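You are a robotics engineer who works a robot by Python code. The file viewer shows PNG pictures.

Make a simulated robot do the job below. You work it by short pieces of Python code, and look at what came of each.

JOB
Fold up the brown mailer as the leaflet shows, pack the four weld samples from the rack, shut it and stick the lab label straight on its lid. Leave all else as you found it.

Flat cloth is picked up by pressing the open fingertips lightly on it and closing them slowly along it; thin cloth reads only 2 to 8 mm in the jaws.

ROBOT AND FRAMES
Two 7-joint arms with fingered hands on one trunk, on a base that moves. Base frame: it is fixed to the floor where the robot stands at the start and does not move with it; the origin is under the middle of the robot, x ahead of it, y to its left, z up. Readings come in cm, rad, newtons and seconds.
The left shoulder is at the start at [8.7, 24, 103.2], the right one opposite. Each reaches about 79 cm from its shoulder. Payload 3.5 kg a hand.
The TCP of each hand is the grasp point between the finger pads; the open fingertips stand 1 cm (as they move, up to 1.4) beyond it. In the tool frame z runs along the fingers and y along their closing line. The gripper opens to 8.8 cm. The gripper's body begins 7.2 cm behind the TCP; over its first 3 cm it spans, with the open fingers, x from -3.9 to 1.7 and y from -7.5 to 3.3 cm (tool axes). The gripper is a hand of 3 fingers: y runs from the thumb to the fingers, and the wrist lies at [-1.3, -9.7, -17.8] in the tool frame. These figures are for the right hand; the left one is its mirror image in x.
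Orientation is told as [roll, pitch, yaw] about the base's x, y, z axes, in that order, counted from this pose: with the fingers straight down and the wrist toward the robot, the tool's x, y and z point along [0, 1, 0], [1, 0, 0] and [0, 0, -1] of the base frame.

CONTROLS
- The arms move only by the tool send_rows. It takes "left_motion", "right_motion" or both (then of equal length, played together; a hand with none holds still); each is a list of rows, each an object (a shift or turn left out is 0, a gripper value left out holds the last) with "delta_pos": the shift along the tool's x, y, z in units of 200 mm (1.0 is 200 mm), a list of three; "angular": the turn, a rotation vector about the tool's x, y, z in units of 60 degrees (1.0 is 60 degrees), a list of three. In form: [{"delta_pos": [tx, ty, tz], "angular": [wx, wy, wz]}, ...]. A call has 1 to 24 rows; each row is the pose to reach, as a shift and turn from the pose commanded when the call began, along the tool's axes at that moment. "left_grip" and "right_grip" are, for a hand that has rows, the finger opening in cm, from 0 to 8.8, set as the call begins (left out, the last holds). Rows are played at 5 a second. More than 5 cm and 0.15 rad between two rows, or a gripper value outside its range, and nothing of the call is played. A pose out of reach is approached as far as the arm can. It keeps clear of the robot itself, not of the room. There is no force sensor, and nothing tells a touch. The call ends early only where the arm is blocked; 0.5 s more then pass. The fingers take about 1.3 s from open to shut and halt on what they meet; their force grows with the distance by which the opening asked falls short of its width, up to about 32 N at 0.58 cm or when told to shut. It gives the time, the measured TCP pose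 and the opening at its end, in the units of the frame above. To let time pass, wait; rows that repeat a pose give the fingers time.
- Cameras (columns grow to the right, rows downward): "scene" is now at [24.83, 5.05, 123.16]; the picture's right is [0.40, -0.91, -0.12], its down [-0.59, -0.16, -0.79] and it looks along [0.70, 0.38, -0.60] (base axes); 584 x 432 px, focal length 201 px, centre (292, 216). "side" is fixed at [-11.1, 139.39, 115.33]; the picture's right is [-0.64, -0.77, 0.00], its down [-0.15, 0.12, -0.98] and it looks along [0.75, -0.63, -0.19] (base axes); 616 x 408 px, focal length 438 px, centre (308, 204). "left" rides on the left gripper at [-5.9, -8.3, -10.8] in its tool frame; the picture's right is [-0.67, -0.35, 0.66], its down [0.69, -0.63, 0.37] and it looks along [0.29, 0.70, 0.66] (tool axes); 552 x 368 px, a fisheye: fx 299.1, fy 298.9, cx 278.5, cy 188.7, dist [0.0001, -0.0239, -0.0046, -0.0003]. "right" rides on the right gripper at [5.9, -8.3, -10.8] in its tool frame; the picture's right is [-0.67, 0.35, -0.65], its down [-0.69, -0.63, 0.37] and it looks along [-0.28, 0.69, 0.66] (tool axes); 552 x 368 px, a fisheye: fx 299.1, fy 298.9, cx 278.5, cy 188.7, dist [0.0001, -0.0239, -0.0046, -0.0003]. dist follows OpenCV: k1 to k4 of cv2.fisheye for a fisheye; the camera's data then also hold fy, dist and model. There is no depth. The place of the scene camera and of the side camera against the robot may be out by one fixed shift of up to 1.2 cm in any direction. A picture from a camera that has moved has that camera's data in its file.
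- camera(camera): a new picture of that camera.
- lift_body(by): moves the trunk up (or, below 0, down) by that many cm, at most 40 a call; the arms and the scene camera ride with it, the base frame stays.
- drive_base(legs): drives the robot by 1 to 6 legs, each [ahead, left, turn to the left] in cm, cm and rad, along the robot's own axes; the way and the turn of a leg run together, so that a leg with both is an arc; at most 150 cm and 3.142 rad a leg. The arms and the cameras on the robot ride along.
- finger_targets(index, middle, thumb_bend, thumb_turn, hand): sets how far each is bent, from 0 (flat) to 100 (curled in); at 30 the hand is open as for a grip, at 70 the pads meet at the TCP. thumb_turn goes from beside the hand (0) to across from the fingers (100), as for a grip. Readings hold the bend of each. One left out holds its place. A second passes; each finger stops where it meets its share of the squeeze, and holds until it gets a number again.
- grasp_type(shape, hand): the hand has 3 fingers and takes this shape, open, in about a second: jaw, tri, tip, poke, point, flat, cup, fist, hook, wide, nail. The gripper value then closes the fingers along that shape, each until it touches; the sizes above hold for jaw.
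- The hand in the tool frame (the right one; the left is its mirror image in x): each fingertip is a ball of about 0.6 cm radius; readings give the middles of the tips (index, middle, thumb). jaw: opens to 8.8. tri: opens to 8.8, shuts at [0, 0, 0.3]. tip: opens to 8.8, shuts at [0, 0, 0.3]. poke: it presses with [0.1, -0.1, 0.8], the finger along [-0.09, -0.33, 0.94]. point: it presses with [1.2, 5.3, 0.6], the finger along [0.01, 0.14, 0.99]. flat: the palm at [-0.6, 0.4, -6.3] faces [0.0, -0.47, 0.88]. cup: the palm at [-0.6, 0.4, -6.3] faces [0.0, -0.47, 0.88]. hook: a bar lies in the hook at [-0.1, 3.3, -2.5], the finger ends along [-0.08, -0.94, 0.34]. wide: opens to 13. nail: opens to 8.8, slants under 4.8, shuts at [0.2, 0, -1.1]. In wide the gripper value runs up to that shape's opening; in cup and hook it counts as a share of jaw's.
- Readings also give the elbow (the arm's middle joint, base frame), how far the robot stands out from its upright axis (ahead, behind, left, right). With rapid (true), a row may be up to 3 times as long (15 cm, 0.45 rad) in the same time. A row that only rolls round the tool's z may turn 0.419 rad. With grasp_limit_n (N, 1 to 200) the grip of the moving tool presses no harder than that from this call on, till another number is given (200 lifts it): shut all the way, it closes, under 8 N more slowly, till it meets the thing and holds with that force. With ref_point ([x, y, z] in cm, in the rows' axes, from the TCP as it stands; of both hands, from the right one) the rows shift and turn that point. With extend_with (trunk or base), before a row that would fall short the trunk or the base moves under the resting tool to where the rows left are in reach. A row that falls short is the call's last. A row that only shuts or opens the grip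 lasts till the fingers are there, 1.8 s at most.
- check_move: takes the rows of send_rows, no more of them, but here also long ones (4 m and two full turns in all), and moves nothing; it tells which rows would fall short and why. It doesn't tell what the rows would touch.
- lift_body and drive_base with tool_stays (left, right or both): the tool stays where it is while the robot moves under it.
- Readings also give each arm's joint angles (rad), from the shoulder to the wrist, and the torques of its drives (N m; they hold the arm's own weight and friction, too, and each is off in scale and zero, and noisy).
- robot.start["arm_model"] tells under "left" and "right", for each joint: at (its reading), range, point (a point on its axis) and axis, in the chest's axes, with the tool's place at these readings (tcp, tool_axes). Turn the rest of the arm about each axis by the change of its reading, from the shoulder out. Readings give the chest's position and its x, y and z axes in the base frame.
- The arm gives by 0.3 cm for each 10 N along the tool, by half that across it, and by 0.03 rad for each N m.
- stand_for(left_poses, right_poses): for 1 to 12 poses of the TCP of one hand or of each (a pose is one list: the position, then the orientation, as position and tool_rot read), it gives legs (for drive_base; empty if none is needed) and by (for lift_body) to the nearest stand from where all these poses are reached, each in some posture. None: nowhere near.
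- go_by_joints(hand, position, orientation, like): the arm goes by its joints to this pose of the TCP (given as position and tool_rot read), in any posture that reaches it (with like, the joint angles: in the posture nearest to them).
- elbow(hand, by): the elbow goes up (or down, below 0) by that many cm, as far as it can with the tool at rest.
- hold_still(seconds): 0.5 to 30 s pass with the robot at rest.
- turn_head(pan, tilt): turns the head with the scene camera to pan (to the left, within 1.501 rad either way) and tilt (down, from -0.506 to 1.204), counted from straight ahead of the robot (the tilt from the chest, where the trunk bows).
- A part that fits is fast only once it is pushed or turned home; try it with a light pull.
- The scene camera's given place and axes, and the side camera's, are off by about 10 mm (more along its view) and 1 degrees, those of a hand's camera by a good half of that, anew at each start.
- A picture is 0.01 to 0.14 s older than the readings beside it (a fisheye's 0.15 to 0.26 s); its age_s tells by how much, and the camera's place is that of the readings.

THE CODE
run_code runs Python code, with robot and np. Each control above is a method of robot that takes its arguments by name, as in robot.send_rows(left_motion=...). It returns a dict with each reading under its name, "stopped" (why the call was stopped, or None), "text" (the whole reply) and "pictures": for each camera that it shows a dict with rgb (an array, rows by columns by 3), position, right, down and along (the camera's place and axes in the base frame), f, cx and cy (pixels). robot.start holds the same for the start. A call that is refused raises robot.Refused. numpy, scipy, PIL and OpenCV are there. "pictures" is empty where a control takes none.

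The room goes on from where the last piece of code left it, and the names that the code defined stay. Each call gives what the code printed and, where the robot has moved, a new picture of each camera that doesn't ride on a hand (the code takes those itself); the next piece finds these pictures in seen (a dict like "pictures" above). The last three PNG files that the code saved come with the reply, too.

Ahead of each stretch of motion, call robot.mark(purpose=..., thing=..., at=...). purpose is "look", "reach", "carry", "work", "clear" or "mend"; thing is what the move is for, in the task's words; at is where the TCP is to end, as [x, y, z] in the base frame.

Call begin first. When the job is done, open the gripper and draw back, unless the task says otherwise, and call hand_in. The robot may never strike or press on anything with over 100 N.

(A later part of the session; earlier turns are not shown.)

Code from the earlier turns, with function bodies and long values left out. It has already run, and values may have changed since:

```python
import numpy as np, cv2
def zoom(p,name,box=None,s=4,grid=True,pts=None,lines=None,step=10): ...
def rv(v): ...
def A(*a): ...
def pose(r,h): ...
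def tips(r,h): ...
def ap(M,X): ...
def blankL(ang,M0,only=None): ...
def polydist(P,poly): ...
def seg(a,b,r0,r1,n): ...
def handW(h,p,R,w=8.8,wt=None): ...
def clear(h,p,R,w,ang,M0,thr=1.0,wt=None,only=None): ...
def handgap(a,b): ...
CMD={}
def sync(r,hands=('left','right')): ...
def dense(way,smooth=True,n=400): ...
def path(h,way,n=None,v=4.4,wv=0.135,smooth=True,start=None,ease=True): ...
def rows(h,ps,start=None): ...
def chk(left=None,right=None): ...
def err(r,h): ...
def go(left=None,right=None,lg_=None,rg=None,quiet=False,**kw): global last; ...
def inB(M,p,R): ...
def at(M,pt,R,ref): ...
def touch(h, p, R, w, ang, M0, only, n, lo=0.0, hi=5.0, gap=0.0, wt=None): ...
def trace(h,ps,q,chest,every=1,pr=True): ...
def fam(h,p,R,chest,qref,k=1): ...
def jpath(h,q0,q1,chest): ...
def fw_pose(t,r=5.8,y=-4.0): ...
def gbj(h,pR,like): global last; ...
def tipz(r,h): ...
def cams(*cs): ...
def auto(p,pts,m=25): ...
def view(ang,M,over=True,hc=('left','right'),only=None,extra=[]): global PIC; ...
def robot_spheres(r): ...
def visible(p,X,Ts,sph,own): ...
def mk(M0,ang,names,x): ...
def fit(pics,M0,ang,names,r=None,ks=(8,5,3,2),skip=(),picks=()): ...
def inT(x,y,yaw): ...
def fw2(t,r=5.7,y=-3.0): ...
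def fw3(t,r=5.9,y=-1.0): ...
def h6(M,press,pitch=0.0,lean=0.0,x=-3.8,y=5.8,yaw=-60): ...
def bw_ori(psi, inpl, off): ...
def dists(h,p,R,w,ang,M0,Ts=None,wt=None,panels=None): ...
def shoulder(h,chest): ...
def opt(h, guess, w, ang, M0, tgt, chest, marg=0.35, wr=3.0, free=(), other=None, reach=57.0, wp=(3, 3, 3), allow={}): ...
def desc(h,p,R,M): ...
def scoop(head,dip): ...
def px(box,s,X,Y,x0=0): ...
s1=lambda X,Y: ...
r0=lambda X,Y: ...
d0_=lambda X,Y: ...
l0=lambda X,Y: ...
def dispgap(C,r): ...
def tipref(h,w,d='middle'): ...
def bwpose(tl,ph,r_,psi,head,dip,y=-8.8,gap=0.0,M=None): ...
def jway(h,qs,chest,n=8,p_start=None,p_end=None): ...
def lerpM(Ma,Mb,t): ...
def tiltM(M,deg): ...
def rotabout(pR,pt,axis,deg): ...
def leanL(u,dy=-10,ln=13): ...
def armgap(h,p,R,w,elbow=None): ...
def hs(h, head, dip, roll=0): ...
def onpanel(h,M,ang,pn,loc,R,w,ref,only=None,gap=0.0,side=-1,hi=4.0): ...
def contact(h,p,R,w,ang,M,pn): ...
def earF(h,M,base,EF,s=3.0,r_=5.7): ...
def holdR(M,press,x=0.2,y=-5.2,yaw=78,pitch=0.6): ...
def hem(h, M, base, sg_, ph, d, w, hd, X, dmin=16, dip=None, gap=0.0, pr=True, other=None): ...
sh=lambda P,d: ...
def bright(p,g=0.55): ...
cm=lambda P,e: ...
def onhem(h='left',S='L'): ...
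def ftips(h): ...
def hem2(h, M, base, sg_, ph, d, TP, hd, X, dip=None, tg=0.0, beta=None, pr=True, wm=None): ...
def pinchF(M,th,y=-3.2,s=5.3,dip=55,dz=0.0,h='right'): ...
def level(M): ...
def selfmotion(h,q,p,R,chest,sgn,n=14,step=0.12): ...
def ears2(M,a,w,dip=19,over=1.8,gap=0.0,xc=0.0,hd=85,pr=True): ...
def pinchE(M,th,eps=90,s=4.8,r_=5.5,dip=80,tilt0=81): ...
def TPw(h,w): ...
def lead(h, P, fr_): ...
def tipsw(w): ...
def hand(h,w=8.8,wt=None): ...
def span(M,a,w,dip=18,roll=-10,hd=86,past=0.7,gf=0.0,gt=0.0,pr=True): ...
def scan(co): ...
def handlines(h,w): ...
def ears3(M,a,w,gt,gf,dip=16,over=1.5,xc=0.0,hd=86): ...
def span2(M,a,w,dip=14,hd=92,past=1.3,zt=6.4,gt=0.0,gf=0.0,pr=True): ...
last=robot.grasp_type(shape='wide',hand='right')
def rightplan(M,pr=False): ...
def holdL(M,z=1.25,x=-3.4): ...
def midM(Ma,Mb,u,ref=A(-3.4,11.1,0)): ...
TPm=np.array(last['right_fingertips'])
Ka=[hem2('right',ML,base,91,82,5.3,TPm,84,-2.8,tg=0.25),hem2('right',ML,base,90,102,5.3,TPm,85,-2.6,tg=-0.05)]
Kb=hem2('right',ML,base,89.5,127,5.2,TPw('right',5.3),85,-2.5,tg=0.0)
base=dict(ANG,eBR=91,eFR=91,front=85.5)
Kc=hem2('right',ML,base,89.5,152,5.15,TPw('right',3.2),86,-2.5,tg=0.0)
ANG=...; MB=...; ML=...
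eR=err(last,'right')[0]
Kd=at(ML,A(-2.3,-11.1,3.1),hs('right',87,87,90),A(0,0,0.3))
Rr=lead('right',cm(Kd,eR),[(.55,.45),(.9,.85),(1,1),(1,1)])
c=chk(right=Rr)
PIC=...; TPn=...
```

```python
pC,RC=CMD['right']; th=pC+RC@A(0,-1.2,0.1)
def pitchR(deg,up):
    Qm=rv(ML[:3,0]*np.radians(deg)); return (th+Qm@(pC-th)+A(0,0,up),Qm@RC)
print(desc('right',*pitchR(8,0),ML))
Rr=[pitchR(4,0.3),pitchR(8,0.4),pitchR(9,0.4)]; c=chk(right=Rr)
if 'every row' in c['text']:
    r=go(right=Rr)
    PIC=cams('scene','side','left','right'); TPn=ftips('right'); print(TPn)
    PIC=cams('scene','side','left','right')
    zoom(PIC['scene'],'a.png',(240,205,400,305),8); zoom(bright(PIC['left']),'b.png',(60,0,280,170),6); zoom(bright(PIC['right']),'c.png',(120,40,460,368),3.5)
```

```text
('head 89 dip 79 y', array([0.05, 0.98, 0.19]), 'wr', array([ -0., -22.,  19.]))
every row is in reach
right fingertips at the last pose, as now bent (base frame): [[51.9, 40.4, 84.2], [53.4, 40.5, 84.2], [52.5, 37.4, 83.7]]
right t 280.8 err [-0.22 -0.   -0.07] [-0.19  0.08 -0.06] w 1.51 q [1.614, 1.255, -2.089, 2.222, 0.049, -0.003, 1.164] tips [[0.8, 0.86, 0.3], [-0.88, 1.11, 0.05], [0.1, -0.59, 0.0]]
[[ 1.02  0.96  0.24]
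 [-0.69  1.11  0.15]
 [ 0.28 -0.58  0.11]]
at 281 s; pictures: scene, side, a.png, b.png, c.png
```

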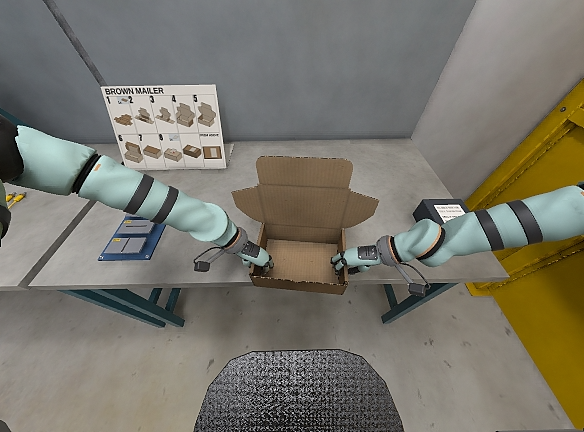

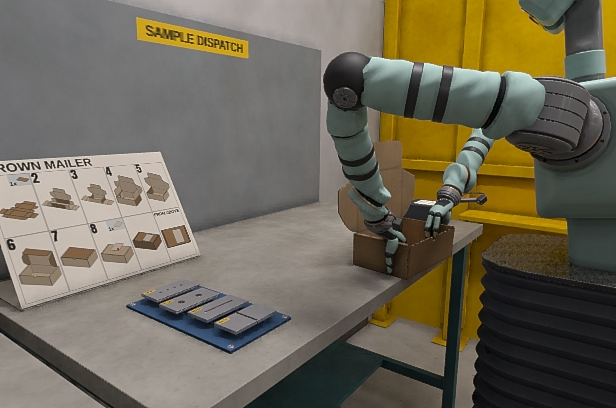

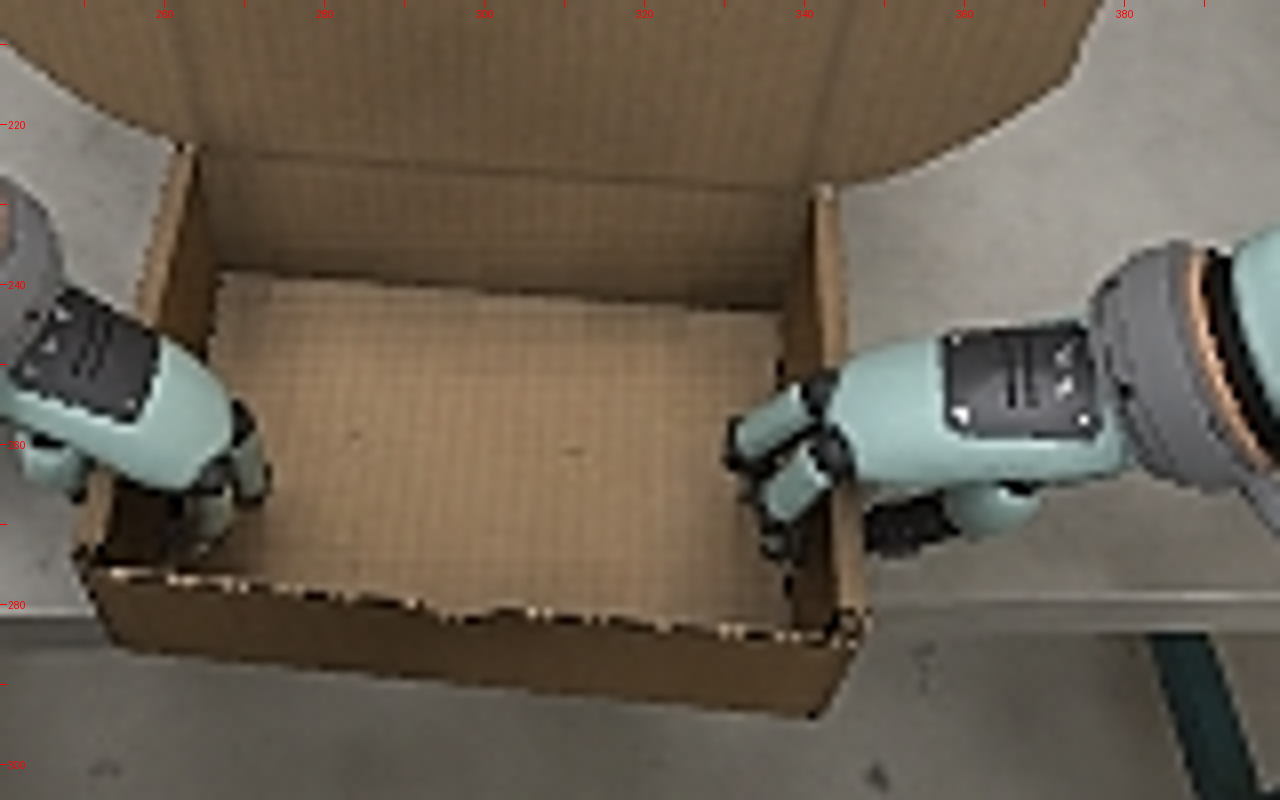

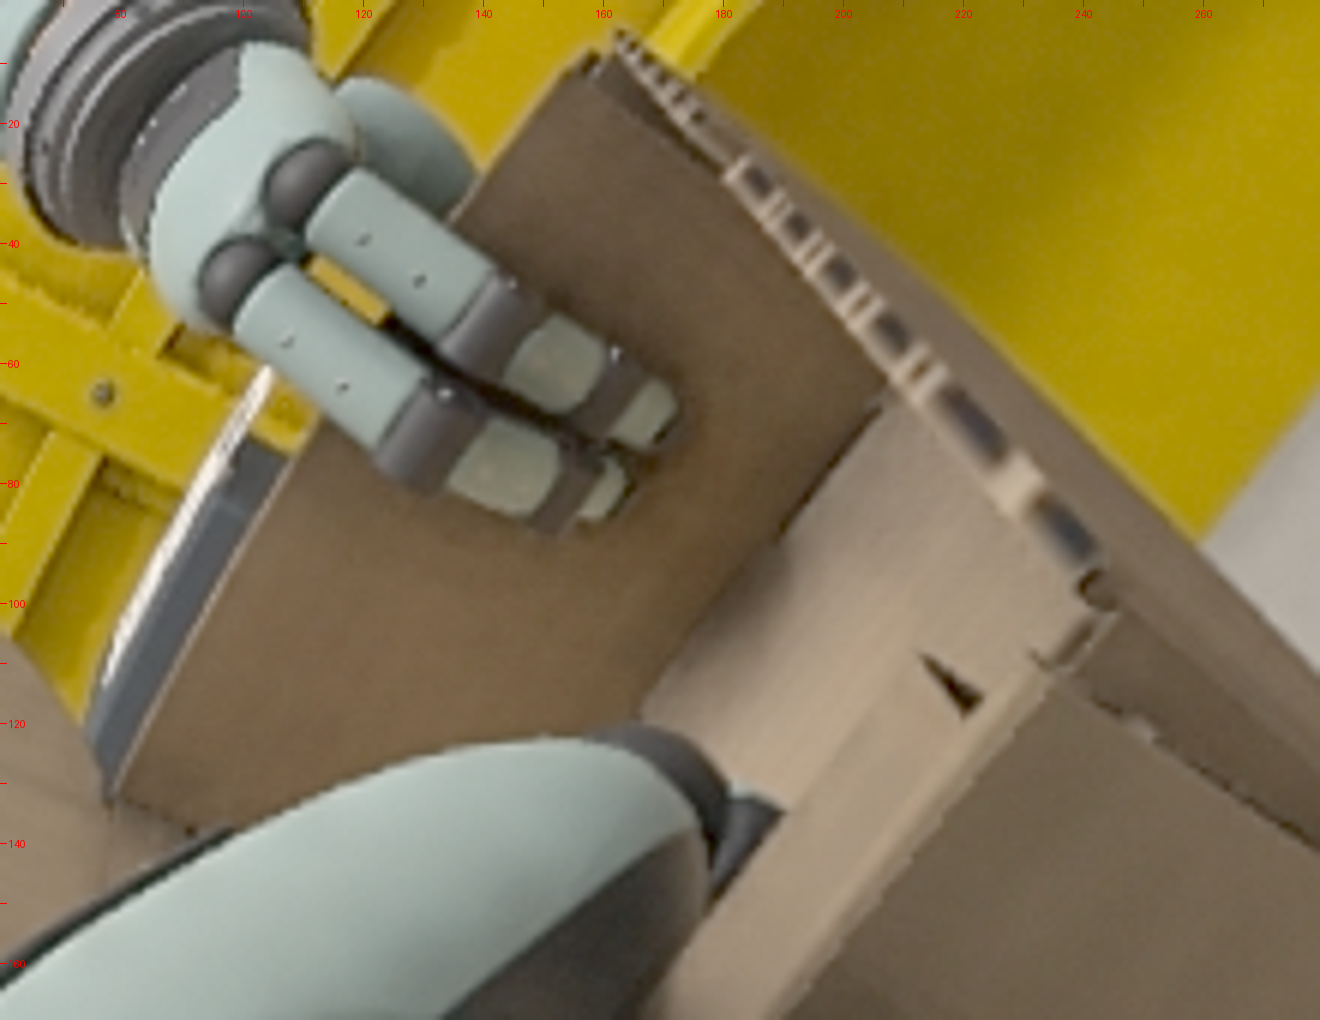

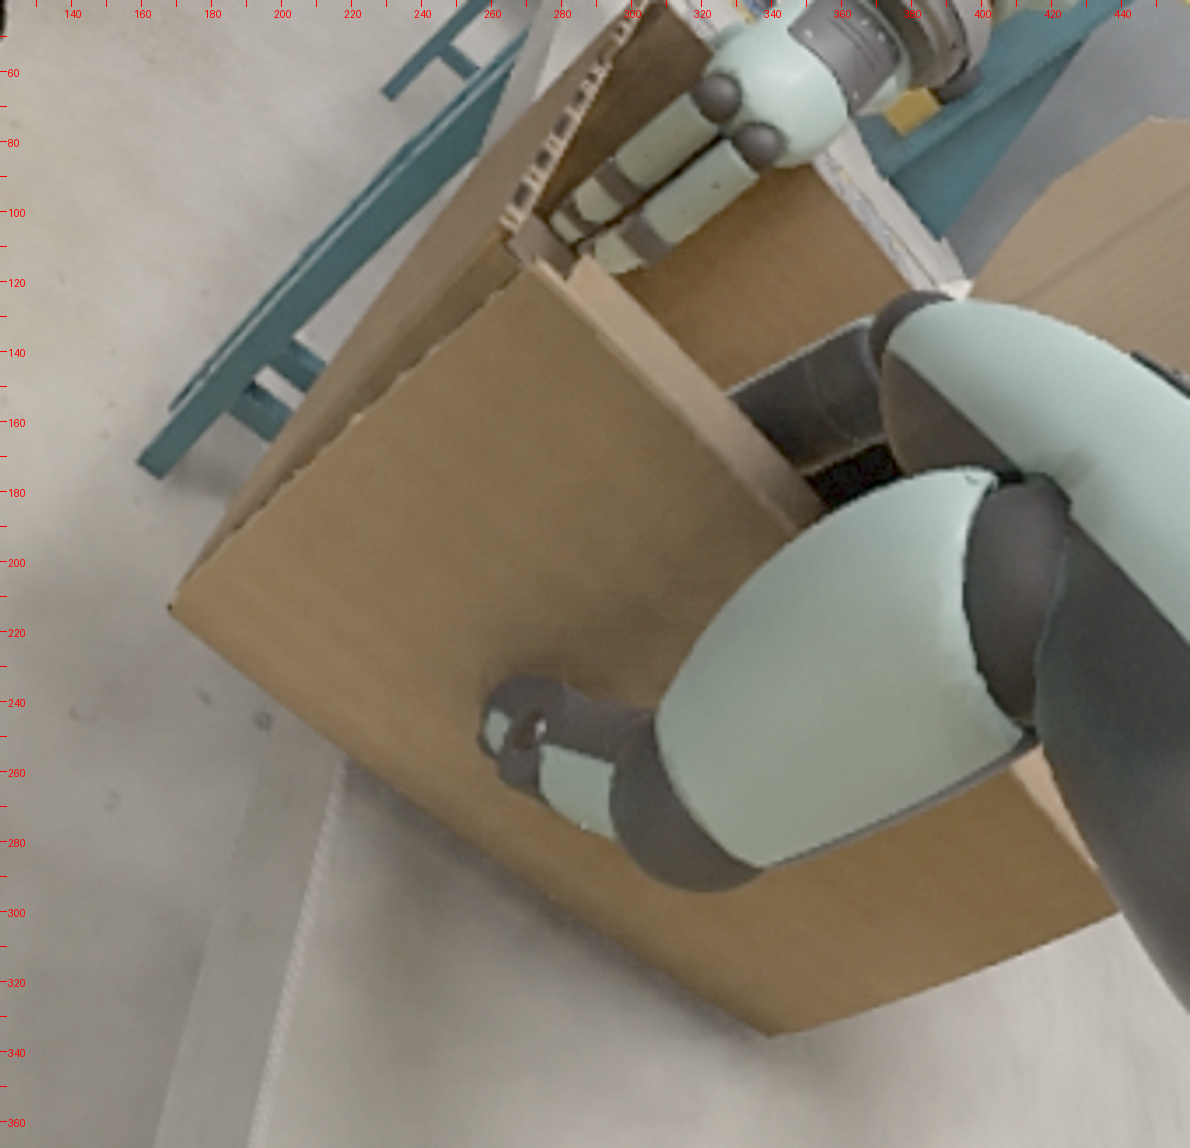

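```python
eR=A(-0.25,0.03,-0.02); Mi=np.linalg.inv(ML)
tp=ap(Mi,tips(last,'right')); mid=(tp[:2].mean(0)+tp[2])/2; print(mid)
Rp=hs('right',88,86,90)
Rr=[cm(at(ML,A(mid[0],mid[1],z),hs('right',88,dp,90),A(0,0.1,0.2)),eR) for z,dp in [(3.3,82),(2.3,85),(1.3,86),(0.5,86),(0.0,86),(-0.15,86)]]
print(ap(Mi,Rr[-1][0]+eR)); c=chk(right=Rr)
if 'every row' in c['text']:
    robot.mark(purpose='work',thing='top of the right hem of the brown mailer, pressed down',at=[float(x) for x in Rr[-1][0]])
    r=go(right=Rr,grasp_limit_n=8); print(ap(Mi,pose(r,'right')[0]),r['right_joint torques'])
    PIC=cams('scene','side','left','right')
    zoom(PIC['scene'],'a.png',(240,205,400,305),8); zoom(bright(PIC['left']),'b.png',(130,0,240,130),10); zoom(bright(PIC['right']),'c.png',(240,70,400,200),8)
```

```text
[ -2.33 -11.22   3.86]
[ -2.33 -11.33   0.04]
every row is in reach
right fingertips at the last pose, as now bent (base frame): [[51.7, 39.5, 80.0], [53.4, 39.8, 80.1], [52.5, 38.0, 80.1]]
right t 282.4 err [-0.16  0.19  0.98] [-0.32 -0.19 -0.01] w 1.04 q [1.714, 1.091, -2.224, 2.169, 0.122, -0.106, 1.211] tips [[0.46, 0.78, 0.3], [-1.03, 0.85, 0.24], [-0.02, -1.0, 0.18]]
[ -2.23 -11.18   1.04] [2.73, -0.74, -4.37, -1.86, 0.16, -1.15, -0.3]
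at 282 s; pictures: scene, side, a.png, b.png, c.png
```

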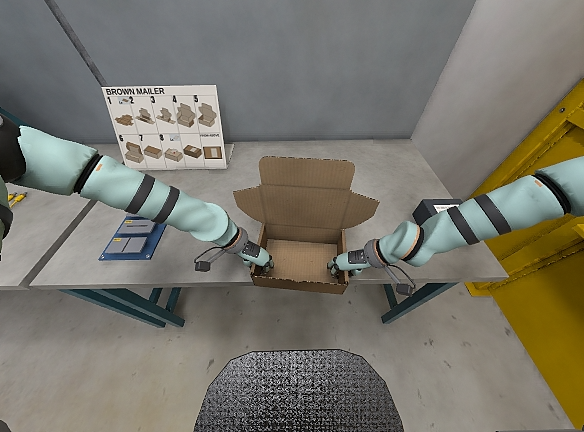

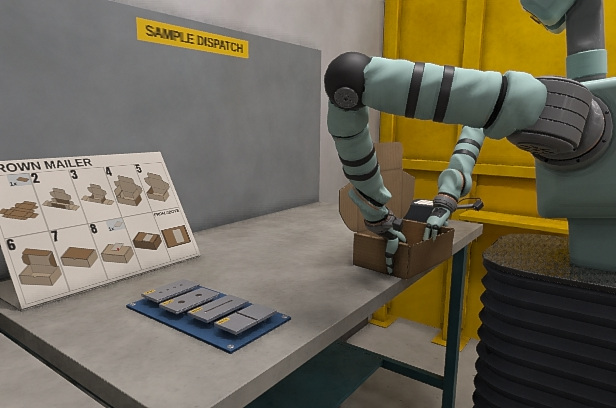

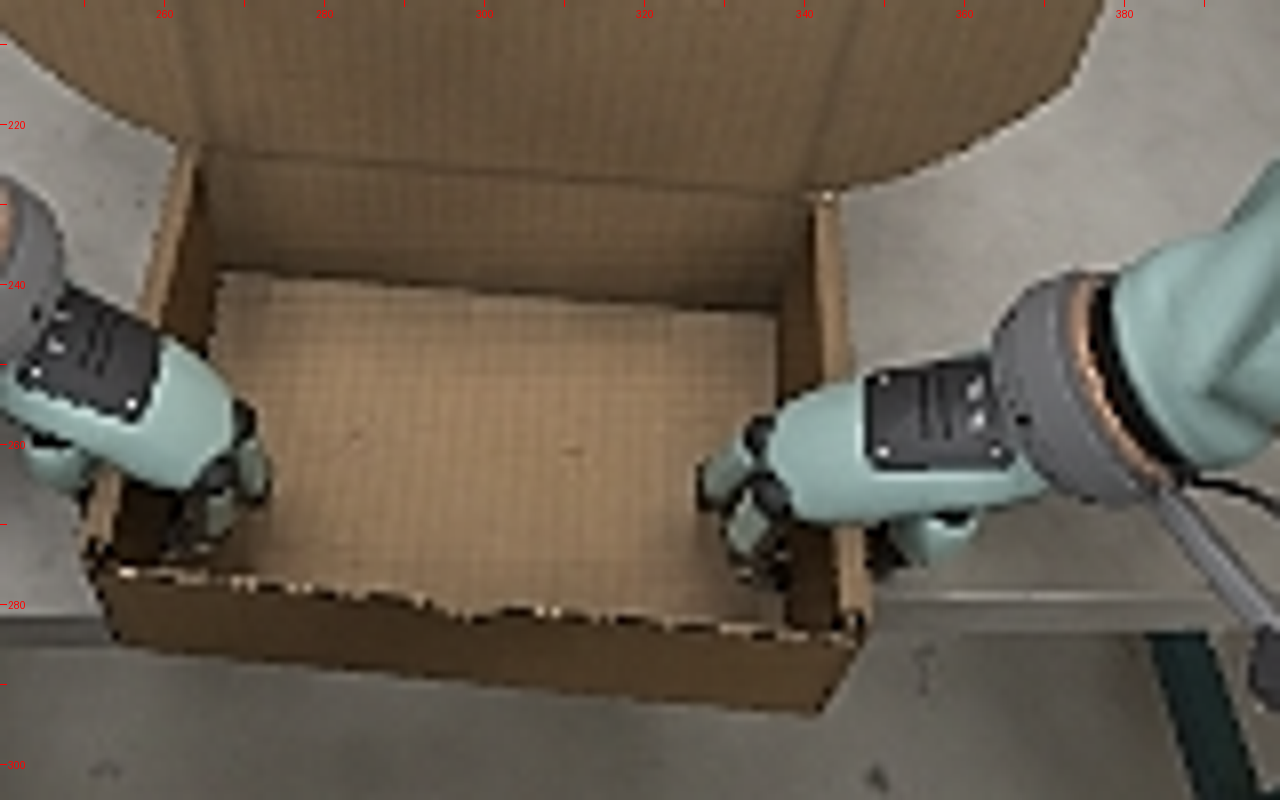

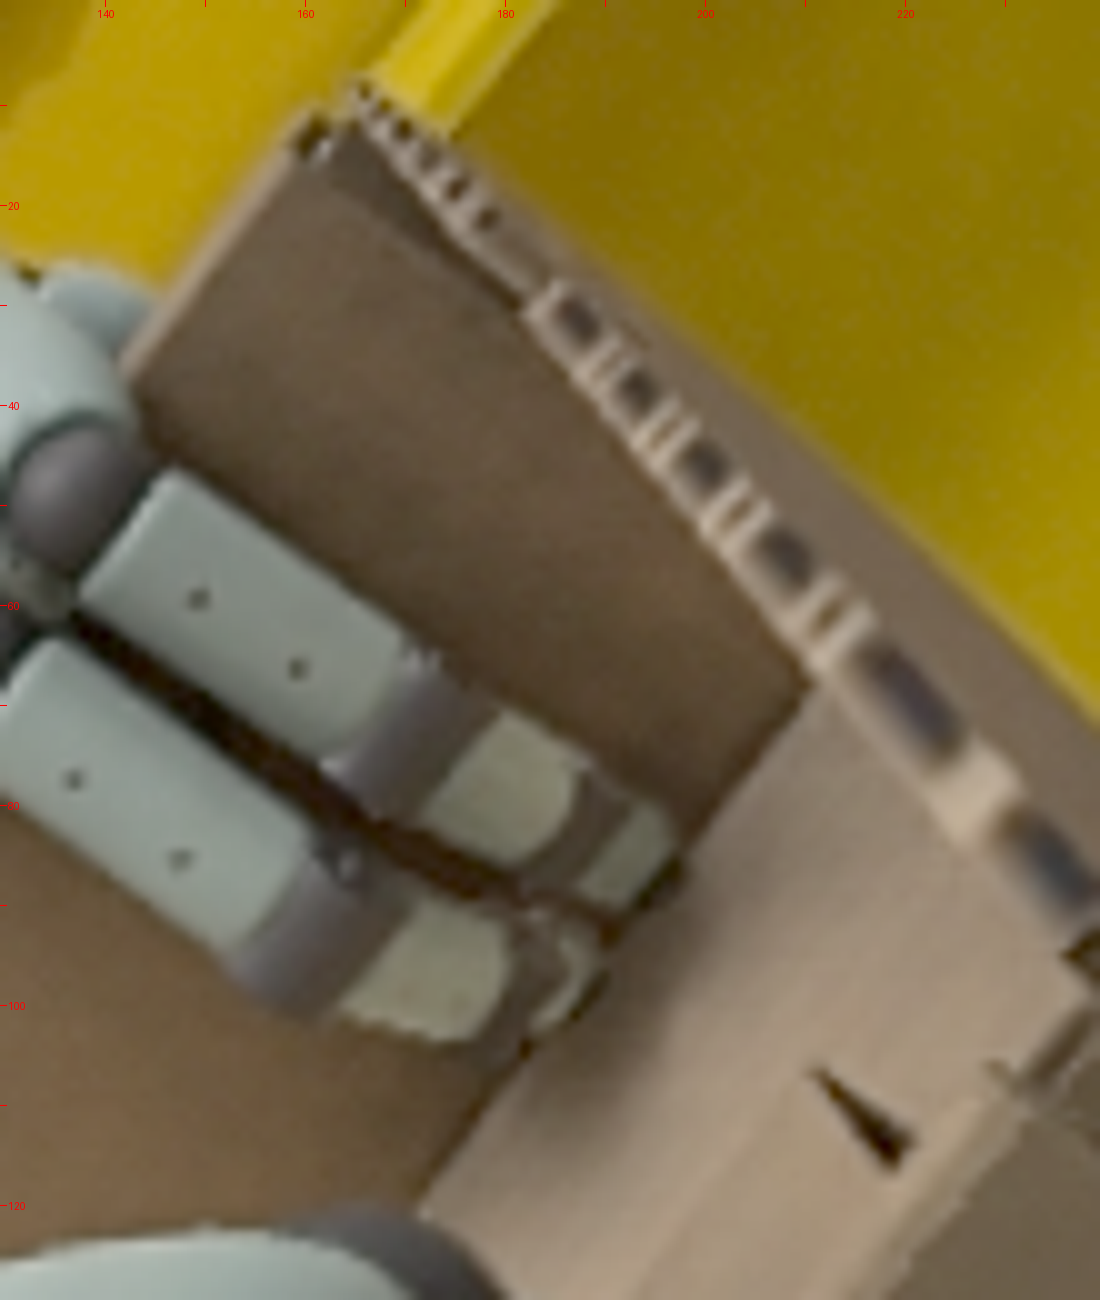

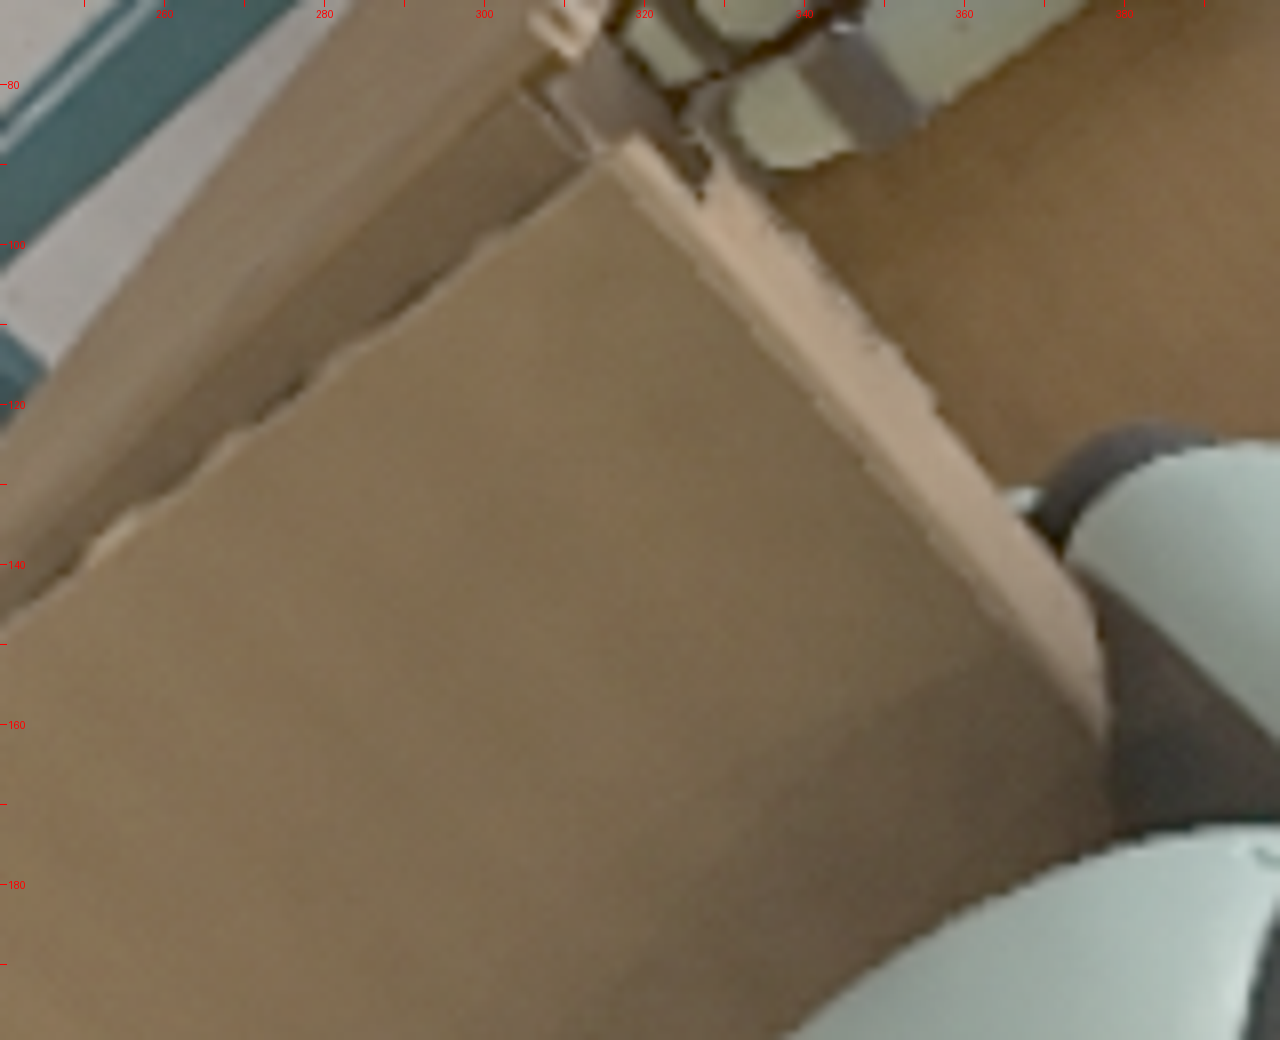

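```python
MB,ANG=fit(PIC,MB,dict(ANG,sR=90,bR=90,iR=90,eBR=90,eFR=90,front=85.5),['x','y','yaw','back','lid'],ks=(6,4,2)); ML=level(MB)
Mt=inT(9.2,3.5,0); Mi=np.linalg.inv(ML)
pR,RR=pose(last,'right'); pL,RL=pose(last,'left'); eR=A(-0.25,0.08,-0.02); eL=A(0.1,0.02,0.07)
HR=inB(Mi,pR,CMD['right'][1]); HL=inB(Mi,pL,CMD['left'][1])
us=np.r_[0,(1-np.cos(np.linspace(0,np.pi,7)[1:]))/2]; up=[0.1,0.3,0.35,0.35,0.3,0.2,0.1]
Ms=[midM(ML,Mt,u,A(0,0,0)) for u in us]
L=[sh(cm(inB(M,*HL),eL),A(0,0,z)) for M,z in zip(Ms,up)]; Rr=[sh(cm(inB(M,*HR),eR),A(0,0,z)) for M,z in zip(Ms,up)]
c=chk(left=L,right=Rr)
if 'every row' in c['text']:
    robot.mark(purpose='carry',thing='brown mailer, fully onto the bench',at=[float(x) for x in Rr[-1][0]])
    r=go(left=L,right=Rr)
    robot.mark(purpose='clear',thing='hems of the brown mailer',at=[float(x) for x in Rr[-1][0]+A(0,0,1.2)])
    L2=[sh(L[-1],A(0,0,z)) for z in (0.0,0.5,1.1)]; R2=[sh(Rr[-1],A(0,0,z)) for z in (0.0,0.5,1.1)]
    r=go(left=L2,right=R2,lg_=2.4,rg=2.4)
    PIC=cams('scene','side','left','right')
    MB,ANG=fit(PIC,Mt,ANG,['x','y','yaw','front','back','lid'],ks=(6,4,2)); ML=level(MB)
    zoom(PIC['scene'],'a.png',(220,130,380,290),7); zoom(bright(PIC['left']),'b.png',(60,0,400,300),3.6); zoom(bright(PIC['right']),'c.png',(150,0,490,300),3.6)
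```

```text
in T [4.44 2.04 0.07] rpy [-0.24  0.   -7.36] {'front': 85.5, 'back': 89.2, 'eBR': 90.0, 'eFR': 90.0, 'eBL': 89.0, 'eFL': 89.0, 'lid': -0.8, 'sL': 90.0, 'bL': 90.0, 'iL': 90.0, 'sR': 90.0, 'bR': 90.0, 'iR': 90.0} med 0.85
every row is in reach
left fingertips at the last pose, as now bent (base frame): [[51.9, 61.6, 81.0], [53.2, 61.9, 81.0], [52.0, 63.2, 81.2]]
right fingertips at the last pose, as now bent (base frame): [[57.7, 41.9, 81.1], [59.2, 42.3, 81.1], [58.5, 40.2, 81.0]]
left t 284.7 err [0.23 0.15 0.12] [-0.12 -0.02  0.08] w 0.21 q [1.819, 0.885, -2.203, 1.908, 2.368, -0.271, -0.906] tips [[-0.5, 0.66, 0.23], [0.91, 0.68, 0.22], [-0.07, -0.8, 0.2]]
right t 284.7 err [-0.28  0.14  0.03] [-0.06  0.05 -0.08] w 0.87 q [1.789, 0.942, -2.257, 1.883, 0.063, 0.227, 1.138] tips [[0.46, 0.78, 0.3], [-0.93, 0.9, 0.28], [-0.11, -1.03, 0.24]]
left t 287.6 err [ 0.06 -0.1   0.  ] [ 0.05  0.01 -0.09] w 2.37 q [1.864, 0.915, -2.196, 1.944, 2.337, -0.297, -0.846] tips [[-0.51, 1.77, 0.27], [0.88, 1.84, 0.27], [0.03, -1.85, 0.33]]
right t 287.6 err [-0.18 -0.05 -0.05] [ 0.14 -0.09 -0.21] w 2.35 q [1.845, 0.97, -2.276, 1.922, 0.066, 0.234, 1.15] tips [[0.47, 1.69, 0.27], [-1.0, 1.7, 0.32], [0.0, -1.76, 0.17]]
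in T [9.35 3.38 0.1 ] rpy [0.   0.   1.32] {'front': 85.0, 'back': 89.9, 'eBR': 90.0, 'eFR': 90.0, 'eBL': 89.0, 'eFL': 89.0, 'lid': -0.9, 'sL': 90.0, 'bL': 90.0, 'iL': 90.0, 'sR': 90.0, 'bR': 90.0, 'iR': 90.0} med 0.63
at 288 s; pictures: scene, side, a.png, b.png, c.png
```

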